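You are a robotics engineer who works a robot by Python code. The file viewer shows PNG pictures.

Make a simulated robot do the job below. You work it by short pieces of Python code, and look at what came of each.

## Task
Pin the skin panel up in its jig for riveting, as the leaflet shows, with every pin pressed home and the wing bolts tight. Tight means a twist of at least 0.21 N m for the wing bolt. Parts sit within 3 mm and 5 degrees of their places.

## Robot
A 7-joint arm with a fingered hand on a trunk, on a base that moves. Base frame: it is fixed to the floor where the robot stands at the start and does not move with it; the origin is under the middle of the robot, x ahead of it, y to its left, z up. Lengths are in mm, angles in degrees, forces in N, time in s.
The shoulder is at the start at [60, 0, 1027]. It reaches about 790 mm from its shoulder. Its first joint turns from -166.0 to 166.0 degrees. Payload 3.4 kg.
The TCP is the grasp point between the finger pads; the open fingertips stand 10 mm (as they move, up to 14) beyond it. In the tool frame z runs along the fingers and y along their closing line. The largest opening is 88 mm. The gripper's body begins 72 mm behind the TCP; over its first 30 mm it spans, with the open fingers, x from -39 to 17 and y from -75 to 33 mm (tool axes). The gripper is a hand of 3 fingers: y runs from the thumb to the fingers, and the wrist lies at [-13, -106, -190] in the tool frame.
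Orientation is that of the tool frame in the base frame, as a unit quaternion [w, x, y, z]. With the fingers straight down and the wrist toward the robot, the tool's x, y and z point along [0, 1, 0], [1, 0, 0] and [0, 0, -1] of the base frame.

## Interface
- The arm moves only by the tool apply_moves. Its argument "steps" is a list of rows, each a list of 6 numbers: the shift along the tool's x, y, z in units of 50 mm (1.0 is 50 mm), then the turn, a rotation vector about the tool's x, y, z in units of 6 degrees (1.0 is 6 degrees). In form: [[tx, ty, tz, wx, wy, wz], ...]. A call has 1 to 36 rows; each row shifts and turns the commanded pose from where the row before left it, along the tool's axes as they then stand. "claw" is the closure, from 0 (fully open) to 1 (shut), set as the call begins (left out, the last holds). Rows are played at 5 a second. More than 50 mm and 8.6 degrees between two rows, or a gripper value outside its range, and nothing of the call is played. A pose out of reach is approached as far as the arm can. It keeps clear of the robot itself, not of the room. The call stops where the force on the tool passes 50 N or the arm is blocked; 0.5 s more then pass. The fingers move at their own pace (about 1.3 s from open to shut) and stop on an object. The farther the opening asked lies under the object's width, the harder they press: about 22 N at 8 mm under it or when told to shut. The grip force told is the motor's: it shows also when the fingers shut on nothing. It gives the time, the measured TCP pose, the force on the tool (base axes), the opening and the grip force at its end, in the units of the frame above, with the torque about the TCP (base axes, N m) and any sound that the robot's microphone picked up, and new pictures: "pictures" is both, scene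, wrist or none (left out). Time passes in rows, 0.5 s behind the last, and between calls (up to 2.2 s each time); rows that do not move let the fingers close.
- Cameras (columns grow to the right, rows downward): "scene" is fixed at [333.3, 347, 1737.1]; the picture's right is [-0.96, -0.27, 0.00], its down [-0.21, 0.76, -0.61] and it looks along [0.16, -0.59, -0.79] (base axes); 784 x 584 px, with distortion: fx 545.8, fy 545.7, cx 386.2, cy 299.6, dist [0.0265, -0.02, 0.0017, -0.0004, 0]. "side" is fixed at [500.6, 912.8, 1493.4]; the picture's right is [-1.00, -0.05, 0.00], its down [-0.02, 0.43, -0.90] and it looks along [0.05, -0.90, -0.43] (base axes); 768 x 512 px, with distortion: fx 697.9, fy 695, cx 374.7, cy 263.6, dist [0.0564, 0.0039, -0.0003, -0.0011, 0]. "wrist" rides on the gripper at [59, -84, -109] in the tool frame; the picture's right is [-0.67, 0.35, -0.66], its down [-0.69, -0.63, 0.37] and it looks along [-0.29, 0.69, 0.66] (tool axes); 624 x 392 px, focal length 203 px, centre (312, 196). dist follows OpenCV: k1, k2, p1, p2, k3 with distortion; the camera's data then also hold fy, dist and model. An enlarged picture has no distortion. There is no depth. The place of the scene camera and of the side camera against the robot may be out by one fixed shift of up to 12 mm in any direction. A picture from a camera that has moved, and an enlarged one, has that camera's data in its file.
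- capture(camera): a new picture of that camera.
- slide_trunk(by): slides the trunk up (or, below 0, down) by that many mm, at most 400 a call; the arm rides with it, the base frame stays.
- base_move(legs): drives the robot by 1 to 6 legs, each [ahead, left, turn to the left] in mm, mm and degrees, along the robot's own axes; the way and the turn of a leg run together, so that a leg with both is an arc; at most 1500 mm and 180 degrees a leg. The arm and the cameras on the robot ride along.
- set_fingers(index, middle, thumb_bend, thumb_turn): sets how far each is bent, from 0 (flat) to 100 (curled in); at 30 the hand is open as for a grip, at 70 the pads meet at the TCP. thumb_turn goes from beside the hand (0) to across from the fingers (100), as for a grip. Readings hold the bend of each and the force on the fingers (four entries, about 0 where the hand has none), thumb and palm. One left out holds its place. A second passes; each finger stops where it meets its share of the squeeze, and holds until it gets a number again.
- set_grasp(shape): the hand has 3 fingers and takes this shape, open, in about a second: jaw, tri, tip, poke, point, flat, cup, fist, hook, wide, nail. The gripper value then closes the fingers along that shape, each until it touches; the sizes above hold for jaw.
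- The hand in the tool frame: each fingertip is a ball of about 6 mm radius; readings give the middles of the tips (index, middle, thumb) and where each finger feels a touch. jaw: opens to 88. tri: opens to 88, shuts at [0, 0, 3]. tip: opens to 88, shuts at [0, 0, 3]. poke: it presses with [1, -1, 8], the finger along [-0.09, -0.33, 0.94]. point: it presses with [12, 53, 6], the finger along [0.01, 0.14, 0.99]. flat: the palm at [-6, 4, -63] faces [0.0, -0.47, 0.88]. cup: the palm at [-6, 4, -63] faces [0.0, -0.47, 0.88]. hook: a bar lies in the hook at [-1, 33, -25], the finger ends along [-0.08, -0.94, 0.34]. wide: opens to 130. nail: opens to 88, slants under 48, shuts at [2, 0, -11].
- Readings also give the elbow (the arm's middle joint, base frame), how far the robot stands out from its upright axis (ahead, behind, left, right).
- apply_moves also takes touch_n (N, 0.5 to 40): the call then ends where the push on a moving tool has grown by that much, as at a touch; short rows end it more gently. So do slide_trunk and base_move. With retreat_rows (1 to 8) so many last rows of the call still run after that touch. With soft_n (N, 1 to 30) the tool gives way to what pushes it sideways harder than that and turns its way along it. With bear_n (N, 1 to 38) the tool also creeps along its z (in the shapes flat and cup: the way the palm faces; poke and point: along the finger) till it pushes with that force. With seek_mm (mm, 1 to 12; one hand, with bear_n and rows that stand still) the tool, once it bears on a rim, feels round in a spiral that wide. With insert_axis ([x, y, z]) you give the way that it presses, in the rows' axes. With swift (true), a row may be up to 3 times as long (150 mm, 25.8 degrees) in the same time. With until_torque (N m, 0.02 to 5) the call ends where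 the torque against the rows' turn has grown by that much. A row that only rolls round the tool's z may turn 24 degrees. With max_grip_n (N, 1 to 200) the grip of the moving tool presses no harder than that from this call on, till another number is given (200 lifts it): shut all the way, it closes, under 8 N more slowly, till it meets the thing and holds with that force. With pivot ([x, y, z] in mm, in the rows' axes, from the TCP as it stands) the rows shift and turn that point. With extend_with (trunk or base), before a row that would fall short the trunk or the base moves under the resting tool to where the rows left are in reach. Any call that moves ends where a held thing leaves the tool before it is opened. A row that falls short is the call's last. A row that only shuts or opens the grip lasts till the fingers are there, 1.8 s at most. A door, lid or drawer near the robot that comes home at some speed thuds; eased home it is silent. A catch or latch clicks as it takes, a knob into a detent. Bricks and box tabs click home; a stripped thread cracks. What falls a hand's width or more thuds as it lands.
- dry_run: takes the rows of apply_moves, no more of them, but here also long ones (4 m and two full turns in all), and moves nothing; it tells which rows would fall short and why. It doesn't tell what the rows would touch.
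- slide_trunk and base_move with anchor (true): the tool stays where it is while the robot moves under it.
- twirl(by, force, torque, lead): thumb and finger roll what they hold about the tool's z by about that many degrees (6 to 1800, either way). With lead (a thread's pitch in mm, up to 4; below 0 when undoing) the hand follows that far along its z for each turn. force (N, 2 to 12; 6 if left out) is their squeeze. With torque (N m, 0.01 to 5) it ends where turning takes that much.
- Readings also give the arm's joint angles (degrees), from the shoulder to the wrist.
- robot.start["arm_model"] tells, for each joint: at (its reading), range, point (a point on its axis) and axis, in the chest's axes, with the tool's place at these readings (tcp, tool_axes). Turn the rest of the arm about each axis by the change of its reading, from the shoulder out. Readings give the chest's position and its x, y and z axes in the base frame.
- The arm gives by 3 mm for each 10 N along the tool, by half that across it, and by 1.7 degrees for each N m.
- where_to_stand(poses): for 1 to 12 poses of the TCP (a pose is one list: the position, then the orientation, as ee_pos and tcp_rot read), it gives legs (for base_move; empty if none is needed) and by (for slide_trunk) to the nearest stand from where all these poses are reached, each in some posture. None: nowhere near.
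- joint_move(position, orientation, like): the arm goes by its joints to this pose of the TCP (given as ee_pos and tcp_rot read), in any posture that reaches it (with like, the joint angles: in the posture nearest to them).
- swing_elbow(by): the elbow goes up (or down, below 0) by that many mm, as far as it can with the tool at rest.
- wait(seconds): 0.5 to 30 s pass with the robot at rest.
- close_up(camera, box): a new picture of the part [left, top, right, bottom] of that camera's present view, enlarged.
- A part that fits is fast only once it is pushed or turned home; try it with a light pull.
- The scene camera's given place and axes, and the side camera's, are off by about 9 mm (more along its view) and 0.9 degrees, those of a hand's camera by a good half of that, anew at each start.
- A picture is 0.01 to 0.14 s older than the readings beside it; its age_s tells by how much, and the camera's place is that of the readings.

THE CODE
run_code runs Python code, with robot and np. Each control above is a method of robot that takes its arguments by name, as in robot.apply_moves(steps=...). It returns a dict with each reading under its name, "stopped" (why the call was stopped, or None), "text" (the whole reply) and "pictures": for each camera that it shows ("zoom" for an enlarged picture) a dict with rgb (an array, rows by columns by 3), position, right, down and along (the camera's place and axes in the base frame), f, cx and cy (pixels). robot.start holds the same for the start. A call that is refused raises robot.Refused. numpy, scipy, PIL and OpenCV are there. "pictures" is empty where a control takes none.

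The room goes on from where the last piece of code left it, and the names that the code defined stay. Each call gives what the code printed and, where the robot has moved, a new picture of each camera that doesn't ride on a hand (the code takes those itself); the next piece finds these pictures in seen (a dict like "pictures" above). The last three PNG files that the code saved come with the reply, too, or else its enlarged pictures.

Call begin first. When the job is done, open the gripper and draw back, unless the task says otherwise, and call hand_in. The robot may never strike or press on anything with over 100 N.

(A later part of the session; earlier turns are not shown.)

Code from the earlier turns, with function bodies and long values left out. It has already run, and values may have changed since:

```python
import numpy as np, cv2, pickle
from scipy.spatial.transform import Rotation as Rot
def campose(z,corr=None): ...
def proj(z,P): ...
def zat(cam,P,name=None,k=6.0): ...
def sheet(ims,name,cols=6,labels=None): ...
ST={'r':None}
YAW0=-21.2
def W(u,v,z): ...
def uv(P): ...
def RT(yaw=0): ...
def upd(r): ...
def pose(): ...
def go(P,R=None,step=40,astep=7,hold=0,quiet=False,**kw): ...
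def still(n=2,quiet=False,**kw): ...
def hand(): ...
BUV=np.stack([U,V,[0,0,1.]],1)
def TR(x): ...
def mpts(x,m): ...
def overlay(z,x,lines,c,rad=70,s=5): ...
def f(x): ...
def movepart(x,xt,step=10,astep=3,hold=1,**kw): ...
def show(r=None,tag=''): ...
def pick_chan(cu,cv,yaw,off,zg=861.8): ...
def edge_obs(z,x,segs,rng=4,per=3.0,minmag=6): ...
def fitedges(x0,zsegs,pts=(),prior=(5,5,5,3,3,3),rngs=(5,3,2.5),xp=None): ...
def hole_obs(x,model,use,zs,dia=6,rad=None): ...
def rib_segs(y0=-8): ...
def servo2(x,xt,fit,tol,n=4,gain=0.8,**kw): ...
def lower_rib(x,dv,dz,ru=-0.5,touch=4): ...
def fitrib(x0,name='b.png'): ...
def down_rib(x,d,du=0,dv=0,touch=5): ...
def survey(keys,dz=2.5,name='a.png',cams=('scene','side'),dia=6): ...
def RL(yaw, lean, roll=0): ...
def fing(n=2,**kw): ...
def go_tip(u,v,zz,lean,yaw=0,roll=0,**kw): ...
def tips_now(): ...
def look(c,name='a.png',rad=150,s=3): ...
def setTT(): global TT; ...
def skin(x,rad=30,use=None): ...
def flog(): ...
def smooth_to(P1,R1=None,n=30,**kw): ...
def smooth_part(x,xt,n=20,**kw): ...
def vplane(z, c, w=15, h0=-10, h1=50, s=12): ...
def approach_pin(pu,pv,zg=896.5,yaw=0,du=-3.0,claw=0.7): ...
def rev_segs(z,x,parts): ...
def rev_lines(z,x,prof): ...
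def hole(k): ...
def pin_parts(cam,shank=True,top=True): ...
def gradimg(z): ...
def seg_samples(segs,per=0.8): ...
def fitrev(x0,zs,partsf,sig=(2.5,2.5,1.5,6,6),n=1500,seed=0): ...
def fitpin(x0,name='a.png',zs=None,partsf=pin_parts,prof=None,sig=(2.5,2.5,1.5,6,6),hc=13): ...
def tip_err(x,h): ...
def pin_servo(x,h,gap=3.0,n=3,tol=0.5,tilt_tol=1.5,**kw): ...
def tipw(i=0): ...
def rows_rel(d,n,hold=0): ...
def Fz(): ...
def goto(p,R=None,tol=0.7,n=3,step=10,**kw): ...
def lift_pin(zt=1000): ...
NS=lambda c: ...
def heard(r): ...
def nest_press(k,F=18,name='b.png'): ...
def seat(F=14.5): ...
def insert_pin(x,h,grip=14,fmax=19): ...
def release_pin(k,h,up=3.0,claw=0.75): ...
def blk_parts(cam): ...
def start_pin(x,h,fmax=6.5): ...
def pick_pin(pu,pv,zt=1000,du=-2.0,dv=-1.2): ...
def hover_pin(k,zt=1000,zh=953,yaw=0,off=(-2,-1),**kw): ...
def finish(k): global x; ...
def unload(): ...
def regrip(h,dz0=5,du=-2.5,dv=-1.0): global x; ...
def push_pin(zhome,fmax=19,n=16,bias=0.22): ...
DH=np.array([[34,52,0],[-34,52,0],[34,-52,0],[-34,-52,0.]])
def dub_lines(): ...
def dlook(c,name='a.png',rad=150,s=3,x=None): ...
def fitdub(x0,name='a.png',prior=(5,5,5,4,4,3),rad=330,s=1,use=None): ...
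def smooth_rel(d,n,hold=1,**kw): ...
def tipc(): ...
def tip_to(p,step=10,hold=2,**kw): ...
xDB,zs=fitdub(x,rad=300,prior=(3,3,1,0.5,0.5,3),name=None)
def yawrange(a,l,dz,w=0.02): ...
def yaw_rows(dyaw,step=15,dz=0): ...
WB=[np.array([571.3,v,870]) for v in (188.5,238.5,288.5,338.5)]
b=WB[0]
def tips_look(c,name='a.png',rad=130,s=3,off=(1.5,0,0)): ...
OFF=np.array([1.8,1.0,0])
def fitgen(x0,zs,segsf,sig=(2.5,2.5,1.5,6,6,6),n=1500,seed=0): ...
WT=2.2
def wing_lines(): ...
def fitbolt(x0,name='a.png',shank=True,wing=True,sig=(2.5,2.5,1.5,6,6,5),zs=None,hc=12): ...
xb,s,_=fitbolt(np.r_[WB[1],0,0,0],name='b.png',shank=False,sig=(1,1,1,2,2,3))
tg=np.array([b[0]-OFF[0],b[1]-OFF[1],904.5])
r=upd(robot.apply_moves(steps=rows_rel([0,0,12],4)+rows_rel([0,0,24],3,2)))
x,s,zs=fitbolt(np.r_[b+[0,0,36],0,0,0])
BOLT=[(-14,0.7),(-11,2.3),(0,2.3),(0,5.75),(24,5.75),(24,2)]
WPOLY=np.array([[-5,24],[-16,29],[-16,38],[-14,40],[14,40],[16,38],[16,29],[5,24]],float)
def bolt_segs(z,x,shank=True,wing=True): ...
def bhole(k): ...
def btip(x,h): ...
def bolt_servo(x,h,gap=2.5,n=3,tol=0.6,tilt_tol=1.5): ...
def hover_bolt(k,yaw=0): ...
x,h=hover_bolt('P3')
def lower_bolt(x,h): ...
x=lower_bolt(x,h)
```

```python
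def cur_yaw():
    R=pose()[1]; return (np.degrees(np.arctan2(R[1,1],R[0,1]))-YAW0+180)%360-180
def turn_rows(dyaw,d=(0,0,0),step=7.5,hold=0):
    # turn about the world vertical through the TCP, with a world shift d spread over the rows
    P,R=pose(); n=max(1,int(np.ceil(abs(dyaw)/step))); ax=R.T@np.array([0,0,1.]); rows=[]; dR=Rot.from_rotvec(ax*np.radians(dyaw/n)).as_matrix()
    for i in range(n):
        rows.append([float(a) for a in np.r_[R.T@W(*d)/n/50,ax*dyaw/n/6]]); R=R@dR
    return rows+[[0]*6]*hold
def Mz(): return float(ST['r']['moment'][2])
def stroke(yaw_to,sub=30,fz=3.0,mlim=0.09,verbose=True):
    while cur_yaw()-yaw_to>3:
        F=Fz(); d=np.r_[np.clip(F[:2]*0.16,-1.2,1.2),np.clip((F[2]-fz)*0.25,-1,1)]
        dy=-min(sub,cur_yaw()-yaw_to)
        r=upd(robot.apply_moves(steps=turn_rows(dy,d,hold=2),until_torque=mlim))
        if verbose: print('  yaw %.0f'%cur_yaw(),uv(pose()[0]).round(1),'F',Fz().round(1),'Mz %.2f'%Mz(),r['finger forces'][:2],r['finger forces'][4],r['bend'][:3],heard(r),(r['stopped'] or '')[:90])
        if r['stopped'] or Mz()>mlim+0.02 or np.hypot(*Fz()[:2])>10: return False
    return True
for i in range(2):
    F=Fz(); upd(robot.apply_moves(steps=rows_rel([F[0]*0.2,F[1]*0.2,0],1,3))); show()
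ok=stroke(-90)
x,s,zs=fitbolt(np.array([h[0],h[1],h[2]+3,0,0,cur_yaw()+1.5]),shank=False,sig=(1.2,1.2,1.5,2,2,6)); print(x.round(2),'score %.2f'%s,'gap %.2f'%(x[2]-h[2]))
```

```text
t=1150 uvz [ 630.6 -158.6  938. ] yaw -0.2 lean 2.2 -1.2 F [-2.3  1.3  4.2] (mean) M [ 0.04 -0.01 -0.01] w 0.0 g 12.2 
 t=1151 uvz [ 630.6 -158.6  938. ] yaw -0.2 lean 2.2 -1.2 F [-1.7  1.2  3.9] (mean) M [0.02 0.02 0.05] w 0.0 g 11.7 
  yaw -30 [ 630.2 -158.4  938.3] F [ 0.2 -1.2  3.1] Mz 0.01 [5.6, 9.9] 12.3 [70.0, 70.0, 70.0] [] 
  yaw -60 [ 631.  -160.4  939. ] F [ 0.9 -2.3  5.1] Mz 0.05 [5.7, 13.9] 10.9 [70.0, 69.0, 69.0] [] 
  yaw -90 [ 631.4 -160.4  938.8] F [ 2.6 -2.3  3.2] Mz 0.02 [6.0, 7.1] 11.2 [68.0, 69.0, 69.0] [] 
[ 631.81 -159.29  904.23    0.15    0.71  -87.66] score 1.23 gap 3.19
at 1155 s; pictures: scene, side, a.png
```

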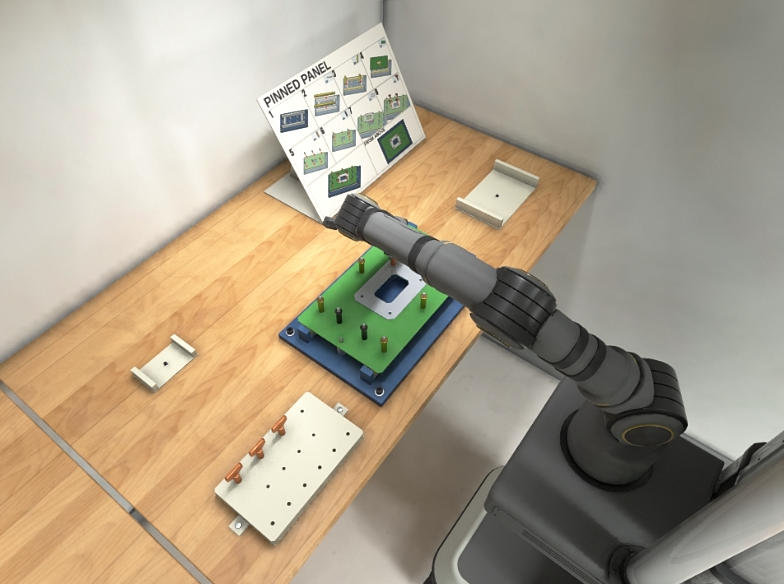

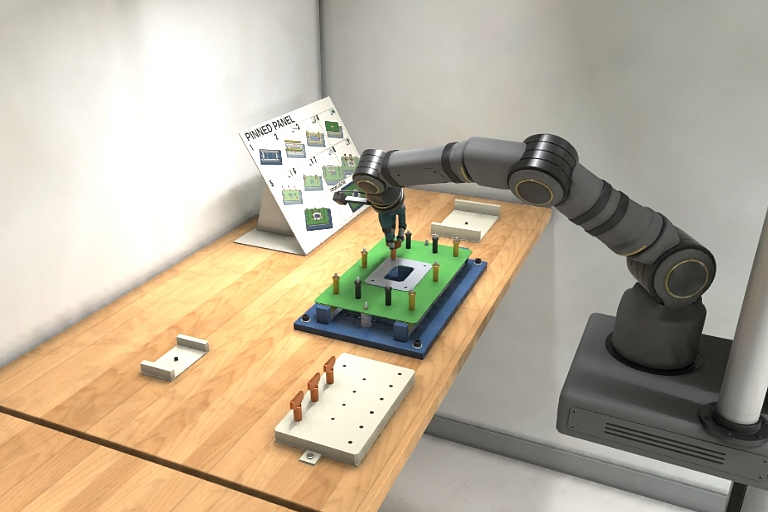

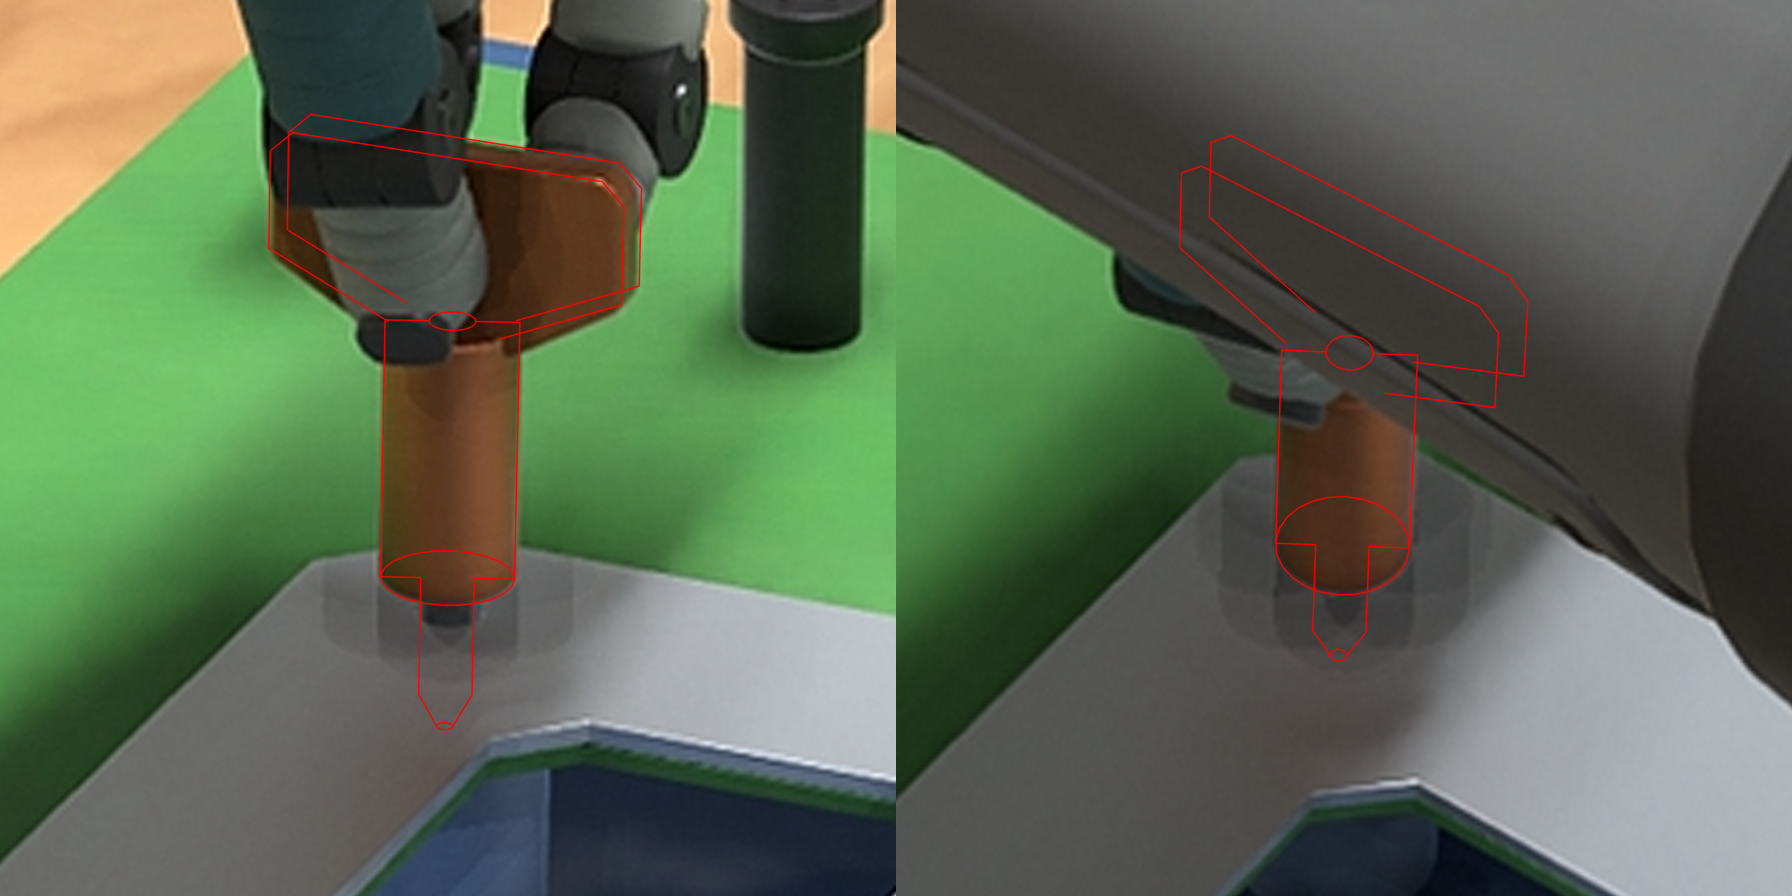

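```python
def let_go(up=19):
    still(4,claw=0.78,quiet=True)
    r=upd(robot.apply_moves(steps=rows_rel([0,0,up],4)))
    return r
def roll_to(yaw,step=20):
    # free-air turn to a yaw, tool upright
    dy=yaw-cur_yaw(); n=int(np.ceil(abs(dy)/step))
    if abs(dy)>8: r=upd(robot.apply_moves(steps=[[0,0,0,0,0,-dy/n/6]]*n))
    return ST['r']
def take_wing(h,yaw,gap,grip=12,dz=34.8):
    tg=np.array([h[0]-OFF[0],h[1]-OFF[1],h[2]+gap+dz])
    roll_to(yaw)
    r=go(W(tg[0],tg[1],tg[2]+19),RT(yaw),hold=1,quiet=True,claw=0.78)
    r=go(W(tg[0],tg[1],tg[2]+2),RT(yaw),step=5,touch_n=3,quiet=True)
    if r['stopped']: show(); return False
    r=go(W(*tg),RT(yaw),step=2,hold=1,quiet=True)
    r=still(5,claw=1.0,max_grip_n=grip,quiet=True); show(); 
    print('   ',r['finger forces'],r['bend'],r.get('touch'))
    return r['finger forces'][4]>3
def wing_fit(h,gap,yaw,name='a.png'):
    x,s,zs=fitbolt(np.array([h[0],h[1],h[2]+gap,0,0,yaw]),shank=False,sig=(0.7,0.7,1.5,1,1,8),name=name); print(x.round(2),'score %.2f'%s,'gap %.2f'%(x[2]-h[2])); return x
gap=3.1
for i in range(2):
    let_go()
    if not take_wing(h,90,gap): break
    ok=stroke(-90)
    if not ok: break
let_go(); roll_to(0)
x=wing_fit(h,2.5,-88)
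```

```text
t=1168 uvz [ 628.4 -159.8  939. ] yaw 90.1 lean -0.1 -0.1 F [-0.2  0.3  0.1] (mean) M [-0.01 -0.05  0.04] w 6.7 g 8.4 
    [1.9, 3.4, 0.0, 0.0, 4.9, 0.1] [71.0, 68.0, 66.0, 100.0] [[4.2, -1.1, 2.0], [-9.1, 4.9, 2.8], [2.3, -4.8, 2.1]]
  yaw 60 [ 627.9 -158.9  938.6] F [ 0.9  2.8 -0.3] Mz 0.02 [4.5, 6.2] 7.9 [71.0, 67.0, 68.0] [] 
  yaw 30 [ 628.7 -157.   938.8] F [1.5 3.6 0.8] Mz 0.00 [6.3, 6.0] 8.2 [71.0, 68.0, 68.0] [] 
  yaw 0 [ 629.7 -157.   938. ] F [4.  3.7 1.8] Mz 0.06 [6.5, 6.5] 7.5 [71.0, 68.0, 68.0] [] 
  yaw -30 [ 632.6 -156.3  938. ] F [6.  0.3 2.5] Mz 0.06 [5.9, 7.2] 7.5 [71.0, 68.0, 68.0] [] 
  yaw -60 [ 632.3 -157.9  937.1] F [ 6.5 -0.5  2.3] Mz 0.06 [6.2, 6.9] 7.7 [71.0, 68.0, 68.0] [] 
  yaw -90 [ 632.9 -160.5  937.9] F [ 5.2 -2.3  2.3] Mz 0.04 [5.6, 6.5] 8.5 [71.0, 68.0, 68.0] [] 
 t=1187 uvz [ 630.1 -158.5  939.7] yaw 90.5 lean -0.7 0.1 F [-0.3  0.7  0. ] (mean) M [0.02 0.01 0.03] w 2.6 g 8.4 
    [3.1, 4.5, 0.0, 0.0, 6.8, 0.1] [71.0, 69.0, 68.0, 100.0] [[4.6, -0.6, 2.9], [-8.1, 3.7, 3.4], [1.7, -3.6, 2.7]]
  yaw 60 [ 630.1 -158.3  939.2] F [1.7 0.9 0.6] Mz -0.02 [3.6, 5.8] 8.2 [71.0, 69.0, 68.0] [] 
  yaw 30 [ 632.  -158.4  939.2] F [ 2.1 -0.6  0.4] Mz 0.05 [3.9, 7.0] 8.9 [71.0, 70.0, 68.0] [] 
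  yaw 0 [ 632.4 -158.7  938.9] F [ 1.5 -1.2  2.8] Mz 0.02 [3.9, 6.9] 9.6 [70.0, 69.0, 68.0] [] 
  yaw -30 [ 633.1 -158.8  938.6] F [ 1.3 -2.   1.9] Mz 0.04 [4.0, 7.0] 9.3 [70.0, 69.0, 68.0] [] 
  yaw -60 [ 632.7 -160.9  939.1] F [ 1.7 -3.7  2.7] Mz 0.06 [5.2, 7.8] 9.1 [70.0, 70.0, 68.0] [] 
  yaw -90 [ 630.9 -160.   938.3] F [-0.6 -4.6  2. ] Mz -0.01 [5.8, 7.2] 9.0 [70.0, 70.0, 68.0] [] 
[ 631.76 -159.25  903.32    0.15    0.17  -83.07] score 1.86 gap 2.28
at 1202 s; pictures: scene, side, a.png
```

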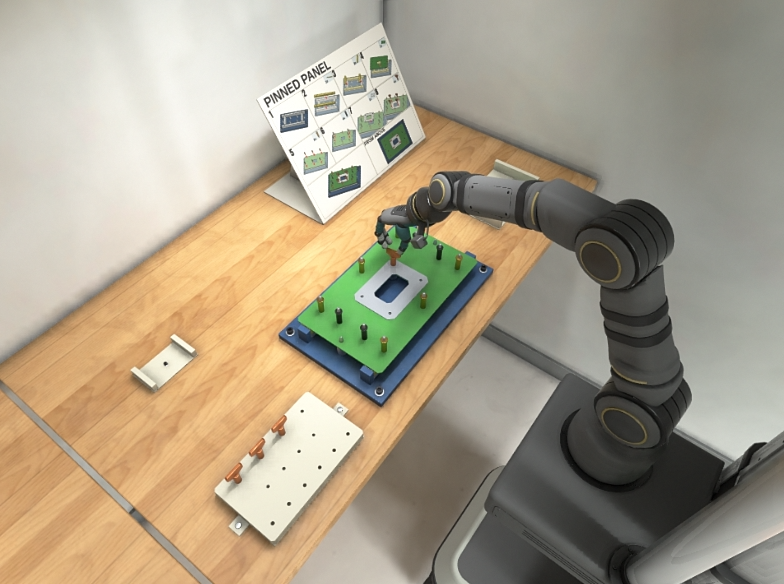

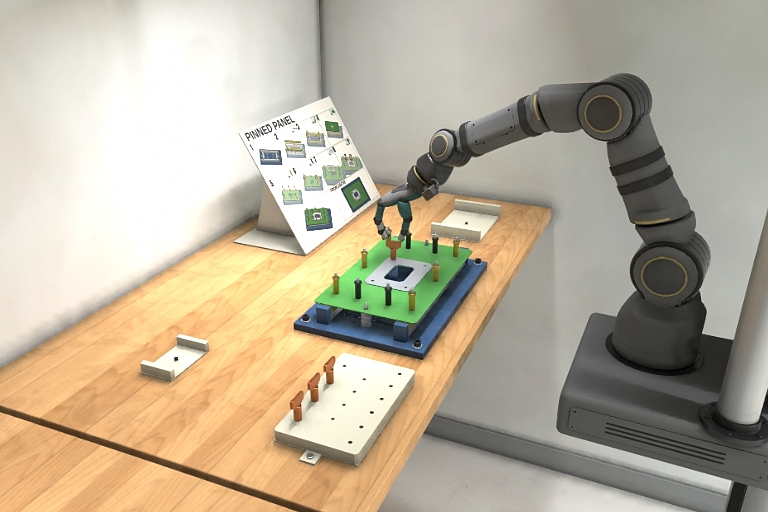

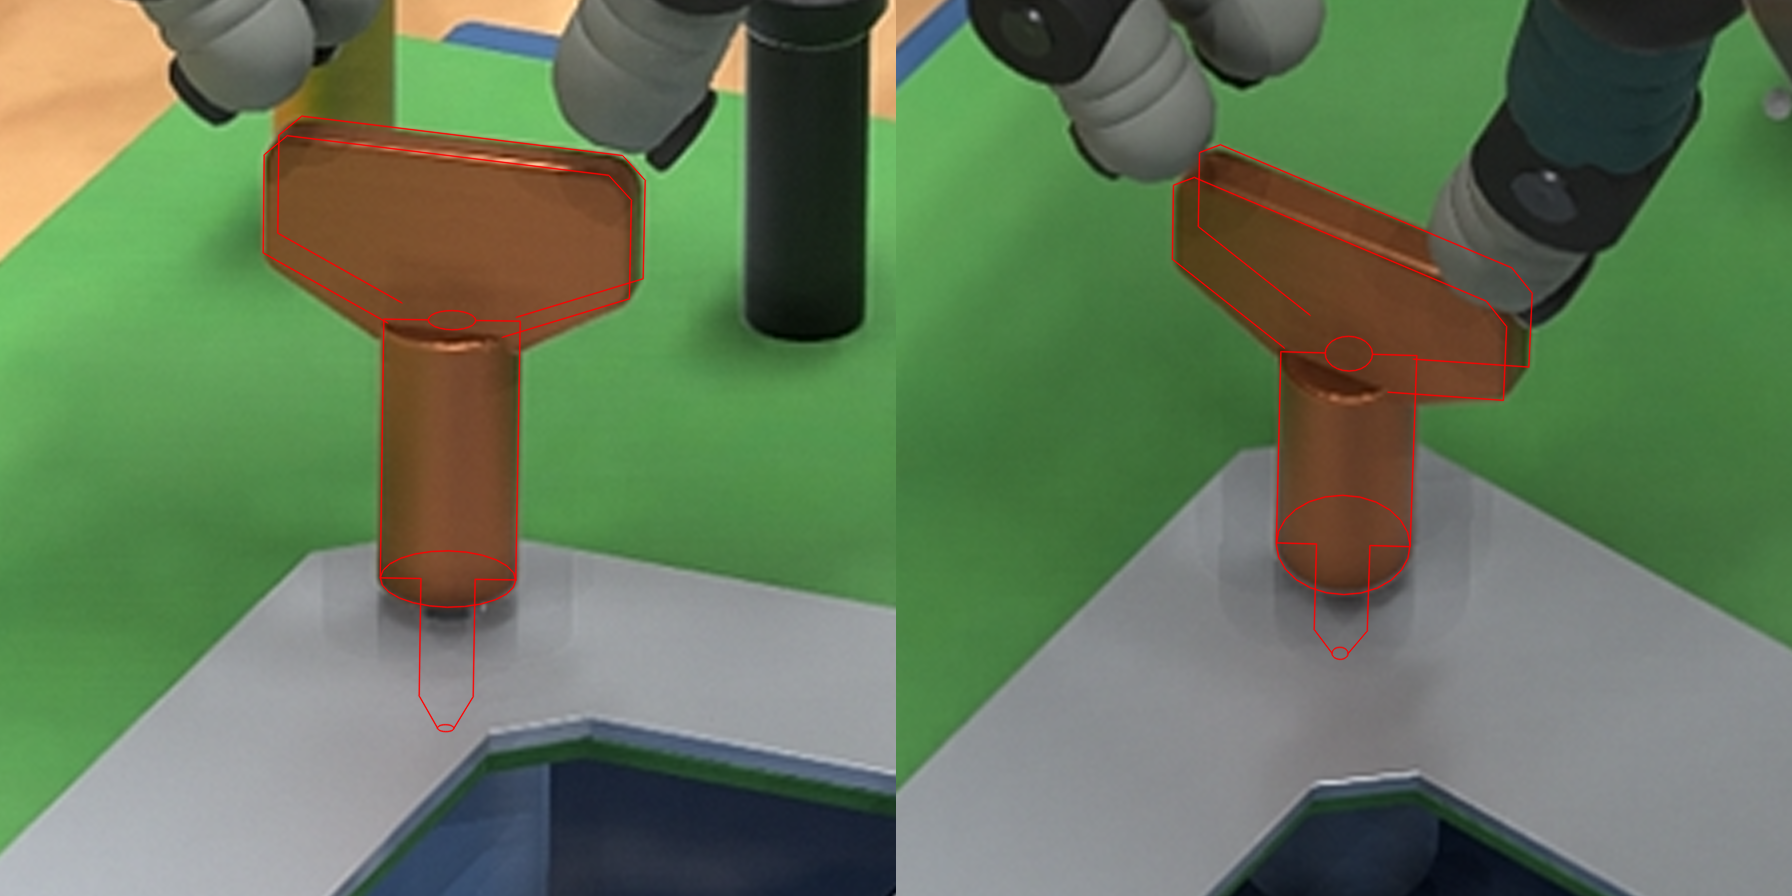

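```python
BW={'P3':x.copy()}
def let_go(up=24):
    still(4,claw=0.78,quiet=True)
    return upd(robot.apply_moves(steps=rows_rel([0,0,up],4)))
def take_wing(h,yaw,gap,grip=12,dz=34.8,off=(0.8,0.0)):
    tg=np.array([h[0]-off[0],h[1]-off[1],h[2]+gap+dz])
    roll_to(yaw)
    r=go(W(tg[0],tg[1],tg[2]+22),RT(yaw),hold=1,quiet=True,claw=0.78)
    r=go(W(tg[0],tg[1],tg[2]+2),RT(yaw),step=5,touch_n=3,quiet=True)
    if r['stopped']: show(); return False
    r=go(W(*tg),RT(yaw),step=2,hold=1,quiet=True)
    r=still(6,claw=1.0,max_grip_n=grip,quiet=True); show(); 
    print('   ',r['finger forces'],r['bend'],r.get('touch'))
    return r['finger forces'][4]>3
def pick_bolt(b):
    P=uv(pose()[0]); go(W(P[0],P[1],1000),quiet=True,claw=0.75)
    tg=np.array([b[0]-1.5,b[1]-0.3,904.5])
    go(W(tg[0],tg[1],1000),RT(0),quiet=True)
    go(W(tg[0],tg[1],925),RT(0),step=15,hold=1,quiet=True)
    r=go(W(tg[0],tg[1],906),RT(0),step=4,touch_n=3,quiet=True)
    if r['stopped']: show(); return False
    go(W(*tg),RT(0),step=2,hold=2)
    r=still(7,claw=1.0,max_grip_n=6,quiet=True)
    r=still(3,claw=1.0,max_grip_n=12); hand(); print(r.get('touch'))
    if min(r['finger forces'][:2])<1.5: return False
    r=upd(robot.apply_moves(steps=rows_rel([0,0,12],4)+rows_rel([0,0,24],3,1))); show()
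    return True
if pick_bolt(WB[1]):
    x,h=hover_bolt('P4')
    x=bolt_servo(x,h); show()
```

```text
t=1211 uvz [571.1 239.3 904.4] yaw -0.1 lean -0.2 -0.1 F [-0.2 -0.1  0. ] (mean) M [ 0.01 -0.01 -0.02] w 21.0 g 0.2 
 t=1214 uvz [571.2 239.4 904.2] yaw -0.1 lean -0.2 -0.0 F [-0.1 -0.2 -0.1] (mean) M [-0.02 -0.04  0.  ] w 0.6 g 11.6 
shape tri bend [69.0, 69.0, 70.0, 100.0] ff [5.3, 6.8, 0.2, 0.1, 11.5, 0.0] tips [[7.0, 7.8, 3.1], [-6.3, 7.0, 3.3], [0.6, -4.6, 2.9]] q [-52.8, 33.7, -14.6, 88.7, -29.2, 33.4, 63.0]
[[7.3, 3.9, 3.3], [-7.5, 3.3, 3.3], [-0.3, -1.0, 2.9]]
 t=1216 uvz [570.5 238.3 940.6] yaw -0.1 lean -0.2 -0.0 F [-0.7 -0.1 -0.1]  M [-0.04 -0.03 -0.02] w 0.4 g 11.8 
 t=1222 uvz [ 562.2 -161.6  959.3] yaw -0.1 lean 0.1 0.2 F [ 0.2 -0.2 -0.5] (mean) M [-0.01 -0.03 -0.04] w 0.0 g 12.1 
bolt [ 563.21 -162.03  925.04    0.91    2.45   -1.08] score 1.66 [-0.8  -2.35 10.16]
shape tri bend [69.0, 69.0, 70.0, 100.0] ff [5.3, 6.0, 0.0, 0.0, 11.3, 0.0] tips [[6.6, 7.2, 2.8], [-6.3, 7.0, 3.3], [0.6, -4.6, 2.9]] q [-10.0, 7.9, -28.0, 114.5, 33.3, 26.4, -43.0]
tip err [ 0.18 -0.51  1.81] tilt [ 0.4  0.1 -1.2] score 1.69 
 t=1224 uvz [ 561.  -159.1  950.7] yaw -0.1 lean 2.4 -0.8 F [-0.6 -0.1 -0.7]  M [-0.03  0.01  0.  ] w 0.0 g 12.2
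at 1223 s; pictures: scene, side, a.png
```

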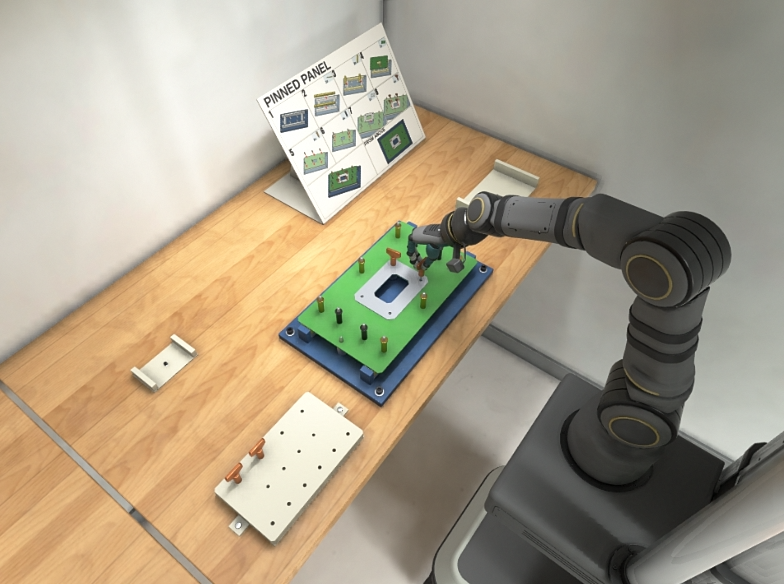

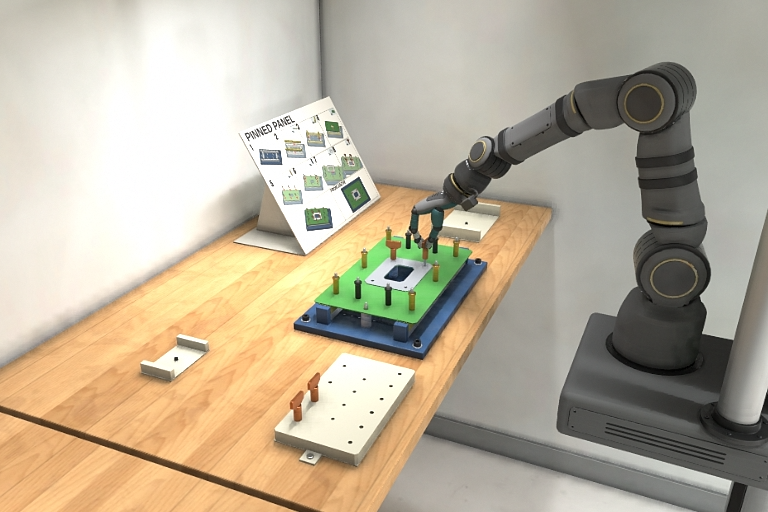

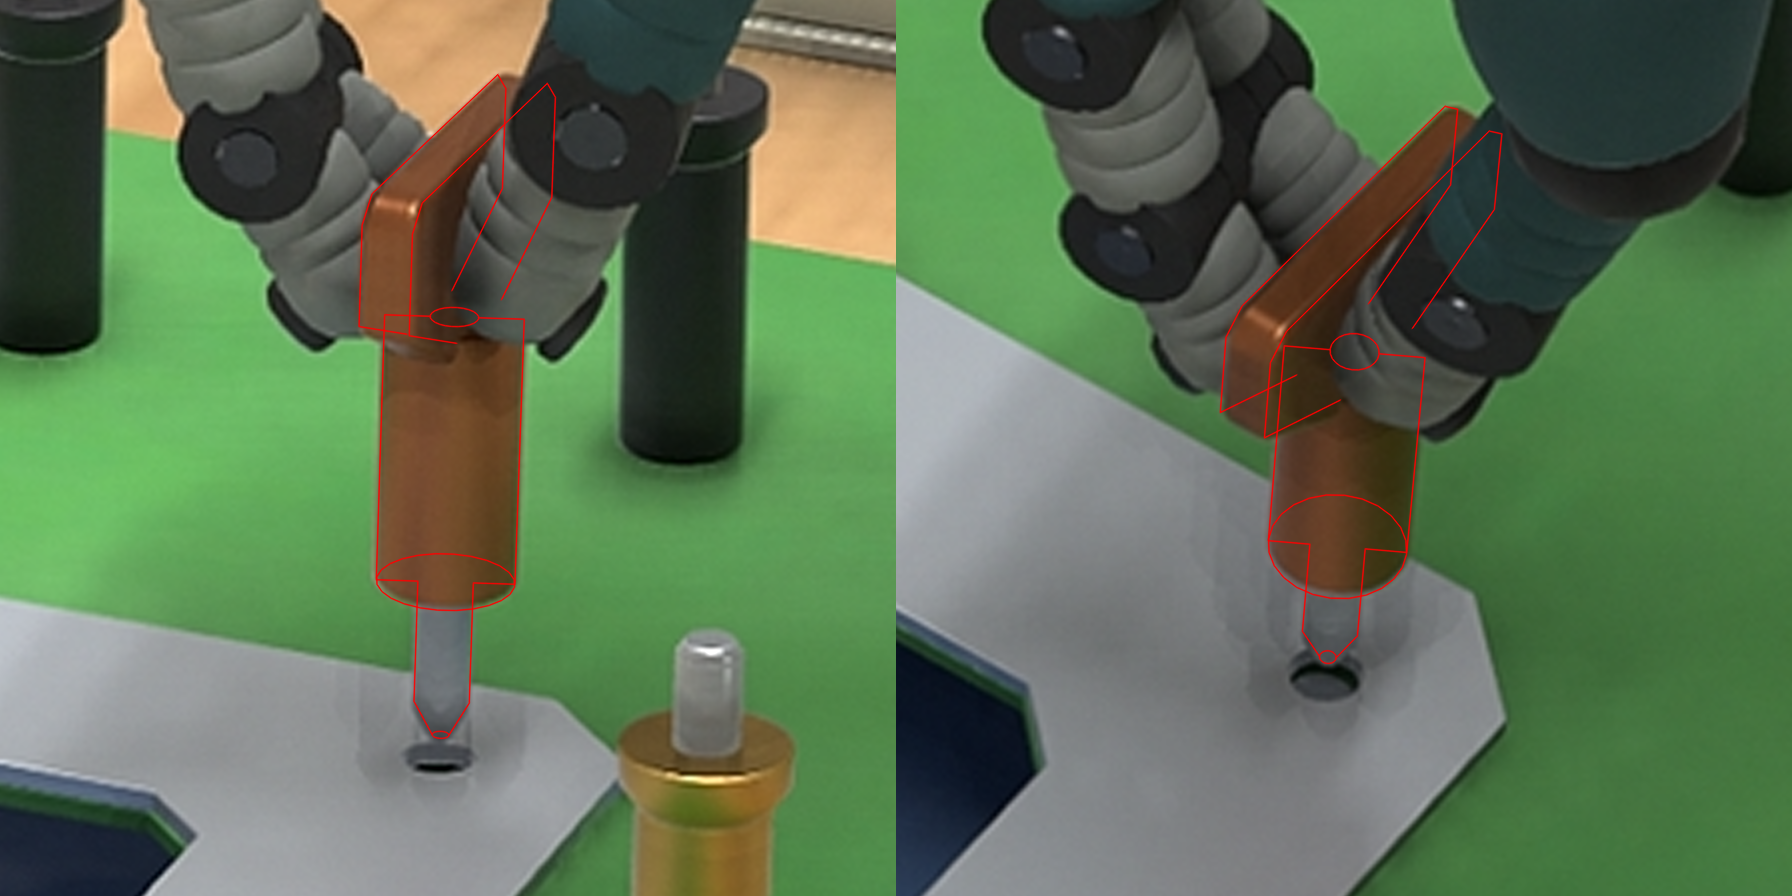

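```python
def start_bolt(k,x,h):
    x=lower_bolt(x,h); gap=x[2]-h[2]
    if gap>4.5 or np.hypot(*x[3:5])>3: print('not down'); return x
    ok=stroke(-90)
    if ok:
        let_go()
        if take_wing(h,90,gap-0.2): ok=stroke(-90)
    if ok:
        let_go(); roll_to(0)
        x=wing_fit(h,gap-0.6,-86,name='b.png'); BW[k]=x.copy()
    return x
x=start_bolt('P4',x,h)
```

```text
t=1227 uvz [ 560.8 -159.3  937.7] yaw -0.1 lean 2.3 -0.9 F [-1.1  0.3  0.6]  M [-0.02 -0.02 -0.01] w 0.0 g 12.0 STOP:stopped in row 14: the force on the tool changed by as much as was asked; the commanded pose now lies on the row's line, as far along as the tool got
 t=1228 uvz [ 560.8 -158.9  937.6] yaw -0.1 lean 2.5 -1.0 F [-0.6 -1.1  2.7] (mean) M [-0.02 -0.02 -0.01] w 0.0 g 11.6 
shape tri bend [69.0, 70.0, 70.0, 100.0] ff [4.5, 7.1, 0.0, 0.0, 12.0, 0.0] tips [[8.2, 6.9, 4.2], [-6.3, 7.0, 3.3], [0.6, -4.6, 2.9]] q [-7.7, 8.4, -24.8, 118.9, 42.4, 19.5, -52.7]
[ 563.63 -159.78  904.27   -0.41   -0.01   -1.55] score 1.63 gap 3.37
  yaw -30 [ 561.9 -158.1  937.9] F [ 0.3 -0.2  5. ] Mz 0.02 [4.3, 8.5] 11.8 [69.0, 69.0, 70.0] [] 
  yaw -60 [ 562.9 -156.6  939. ] F [ 1.8 -1.9  4.8] Mz 0.06 [5.2, 10.8] 11.1 [69.0, 69.0, 70.0] [] 
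  yaw -90 [ 563.3 -157.   939.1] F [ 2.7 -1.7  1.9] Mz 0.04 [5.1, 8.6] 10.3 [68.0, 68.0, 70.0] [] 
 t=1245 uvz [ 563.  -159.5  938.1] yaw 90.0 lean -0.1 -0.1 F [-0.4 -0.8  0.1] (mean) M [ 0.02 -0.    0.03] w 0.0 g 11.8 
    [3.9, 6.8, 0.0, 0.0, 12.4, 0.0] [70.0, 70.0, 70.0, 100.0] [[6.8, 1.7, 2.9], [-7.7, 1.4, 4.3], [0.1, -2.6, 3.7]]
  yaw 60 [ 563.3 -159.9  938.6] F [-0.5 -1.8 -0.1] Mz 0.05 [4.0, 7.0] 12.7 [71.0, 70.0, 70.0] [] 
  yaw 30 [ 563.  -160.2  938.6] F [-0.3 -2.4  0.7] Mz 0.01 [3.8, 6.7] 13.0 [70.0, 70.0, 70.0] [] 
  yaw 0 [ 563.4 -159.7  938.1] F [-0.3 -2.9  2.2] Mz 0.01 [4.4, 7.6] 13.8 [70.0, 70.0, 70.0] [] 
  yaw -30 [ 563.3 -159.9  938.1] F [-2.5 -2.9  4.2] Mz 0.02 [4.3, 7.9] 14.3 [70.0, 70.0, 70.0] [] 
  yaw -60 [ 562.8 -159.9  936.9] F [-1.6 -3.   0.8] Mz 0.00 [5.1, 8.5] 12.1 [70.0, 70.0, 70.0] [] 
  yaw -90 [ 562.6 -161.   937.6] F [-3.3 -1.   3.8] Mz 0.04 [4.4, 9.5] 13.9 [70.0, 69.0, 70.0] [] 
[ 563.52 -159.45  903.77    0.11    0.24  -84.58] score 1.99 gap 2.87
at 1259 s; pictures: scene, side, a.png, b.png
```

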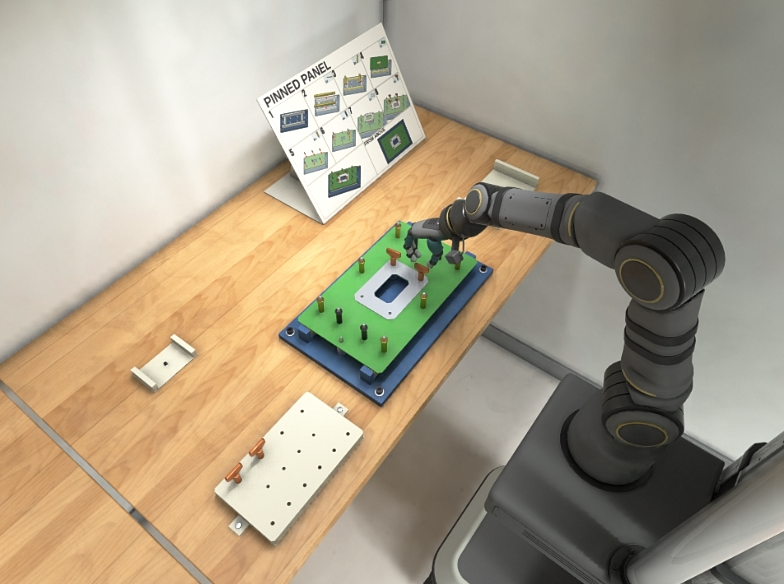

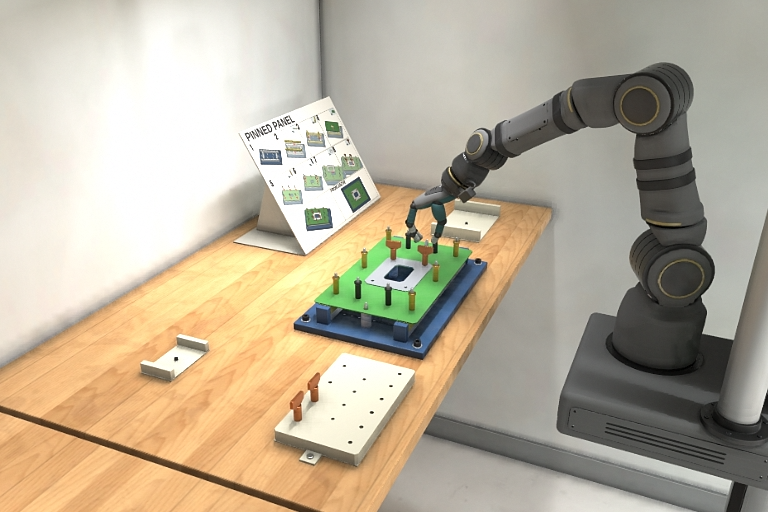

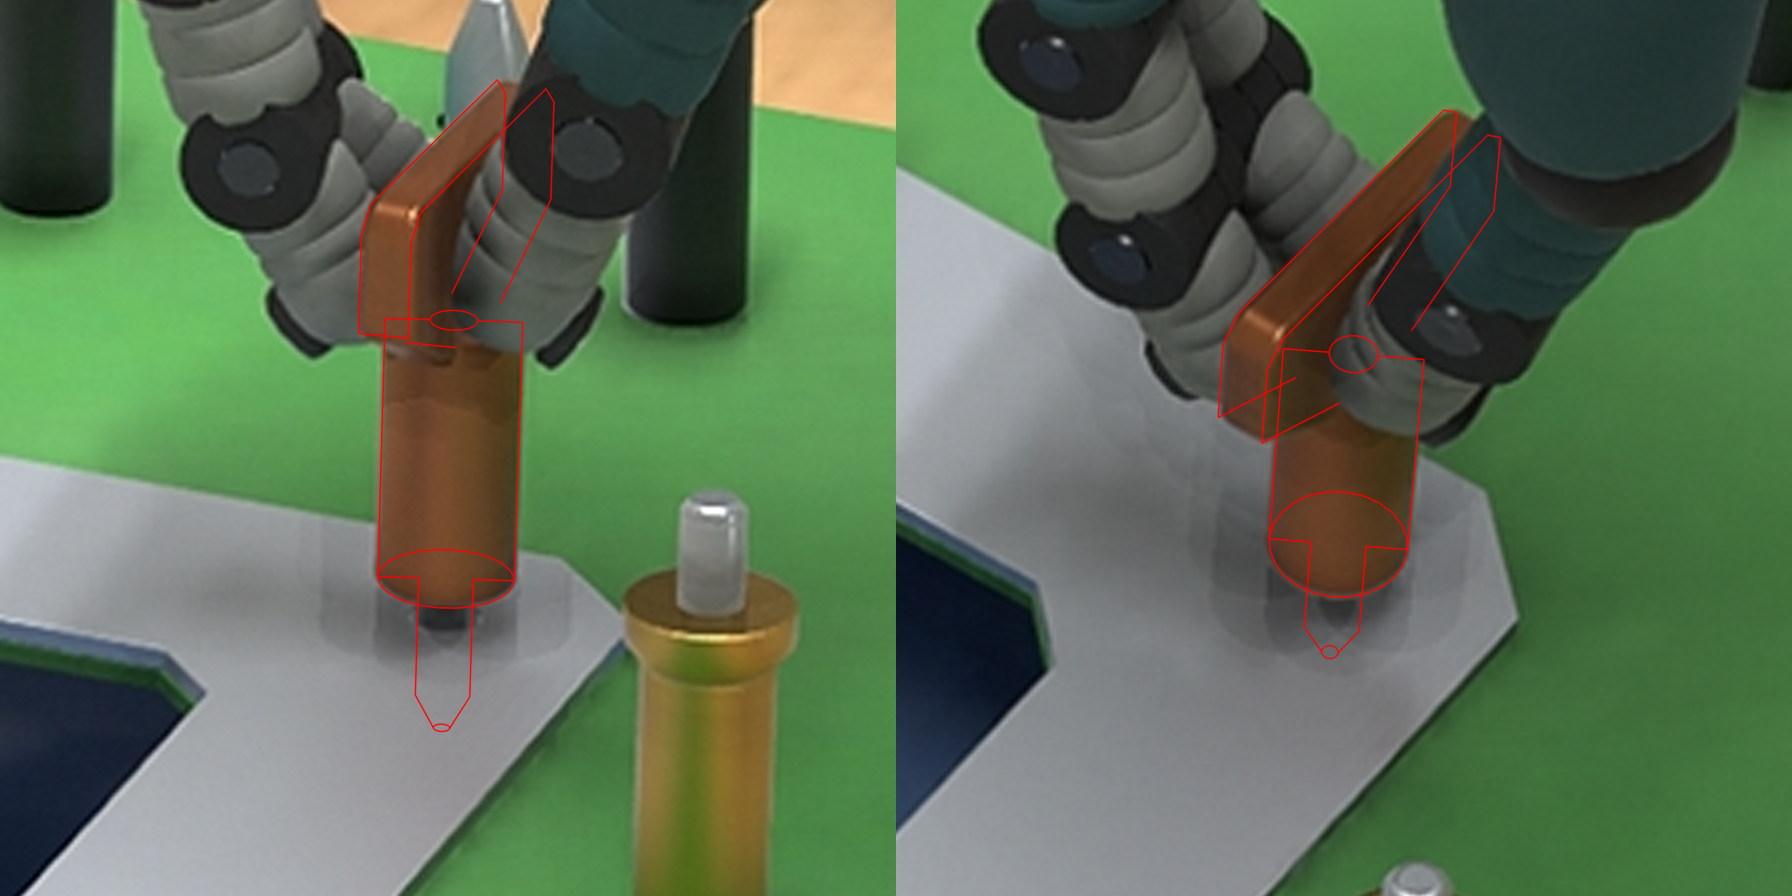

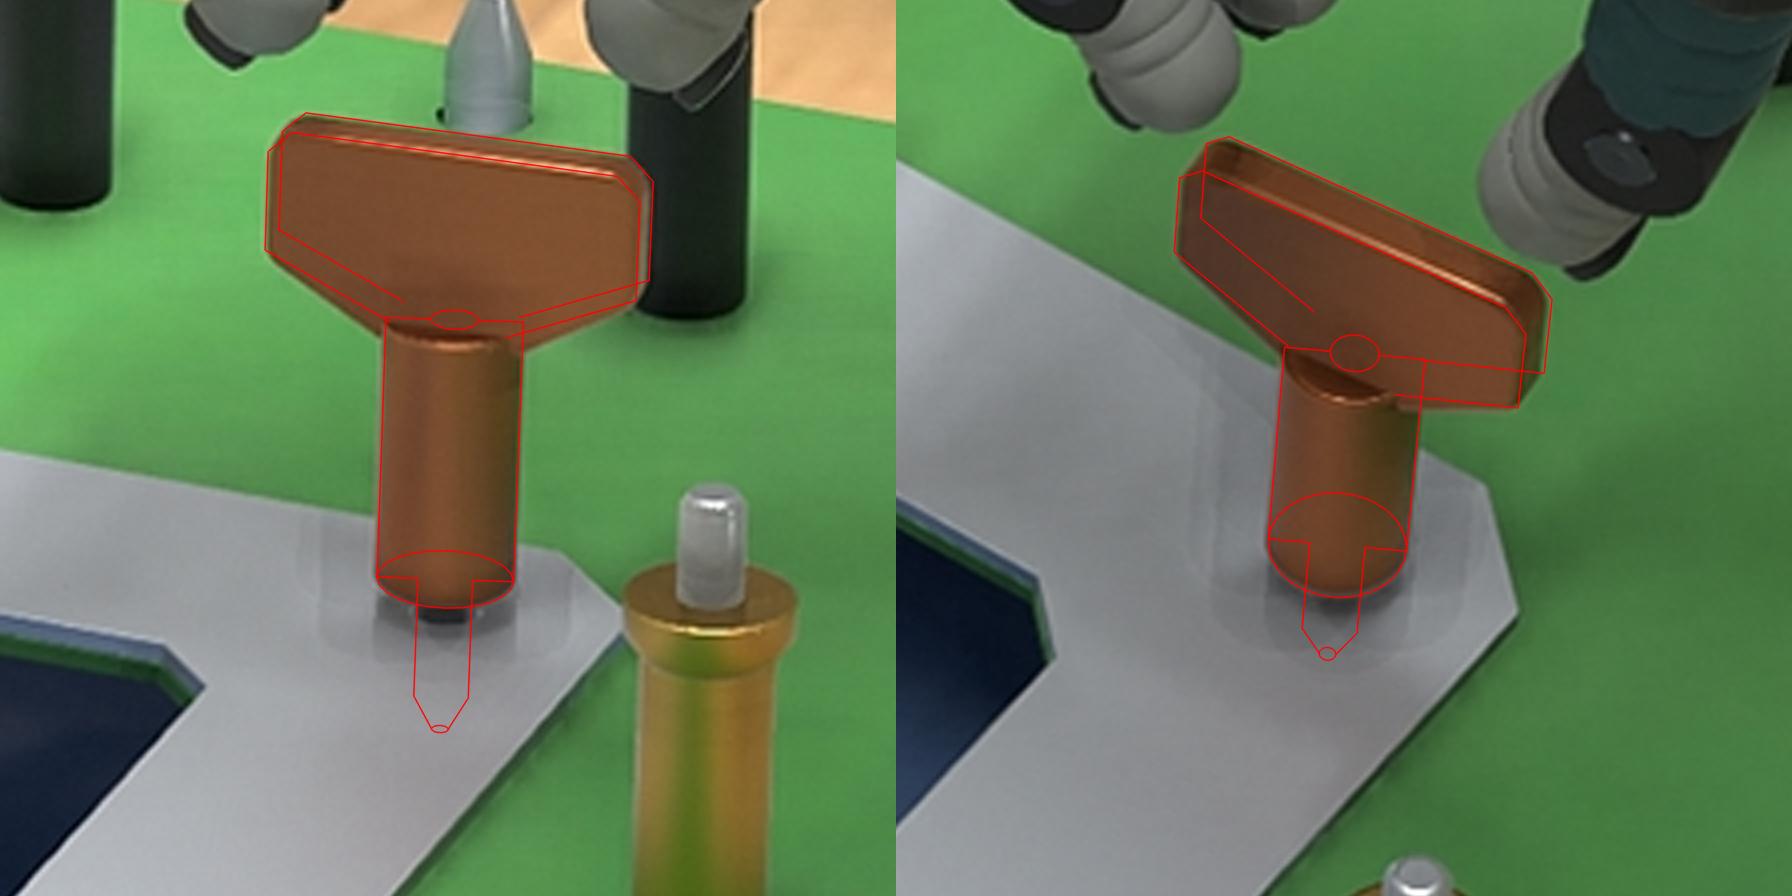

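```python
if pick_bolt(WB[2]):
    x,h=hover_bolt('P1')
    x=bolt_servo(x,h); show()
```

```text
t=1269 uvz [568.4 287.8 904.6] yaw 0.0 lean 0.0 0.0 F [0.3 0.2 0. ] (mean) M [0.03 0.02 0.01] w 23.4 g 0.0 
 t=1272 uvz [569.2 286.8 905.6] yaw -0.1 lean 0.1 -0.1 F [ 2.2 -0.7  1.4] (mean) M [-0.07 -0.11  0.01] w 0.3 g 11.9 
shape tri bend [71.0, 68.0, 69.0, 100.0] ff [2.9, 11.4, 0.0, 0.0, 10.8, 0.0] tips [[7.2, 3.9, 2.3], [-4.9, 6.7, 3.8], [-0.8, -8.1, 2.8]] q [-62.0, 41.8, -23.6, 77.6, -17.6, 37.7, 58.6]
[[7.0, 0.0, 2.7], [-2.2, 4.3, 9.4], [0.9, -3.7, 2.4]]
 t=1274 uvz [569.7 288.1 940.9] yaw 0.1 lean 0.0 0.3 F [ 0.5 -1.  -1.1]  M [0.   0.   0.03] w 0.3 g 8.5 
 t=1280 uvz [631.4 -54.4 958.7] yaw 0.0 lean -0.0 0.2 F [ 0.1  0.3 -0.6] (mean) M [-0.01  0.02  0.03] w 0.2 g 8.3 
bolt [630.68 -56.29 923.78  -3.32  -1.75  -5.75] score 1.77 [-0.09 -1.9   8.66]
shape tri bend [70.0, 71.0, 69.0, 100.0] ff [2.5, 6.1, 0.0, 0.1, 8.6, 0.1] tips [[6.6, 6.2, 3.3], [-5.7, 3.2, 2.6], [-0.6, -9.1, 3.0]] q [-15.8, 18.3, -17.1, 100.8, 12.3, 25.0, -8.9]
tip err [0.03 0.09 2.41] tilt [-0.3  0.5 -6.1] score 1.70 
 t=1281 uvz [632.2 -56.4 952.3] yaw 0.1 lean -1.9 3.5 F [-0.9 -0.5  0.3]  M [-0.02 -0.02  0.  ] w 0.2 g 8.4
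at 1281 s; pictures: scene, side, a.png
```

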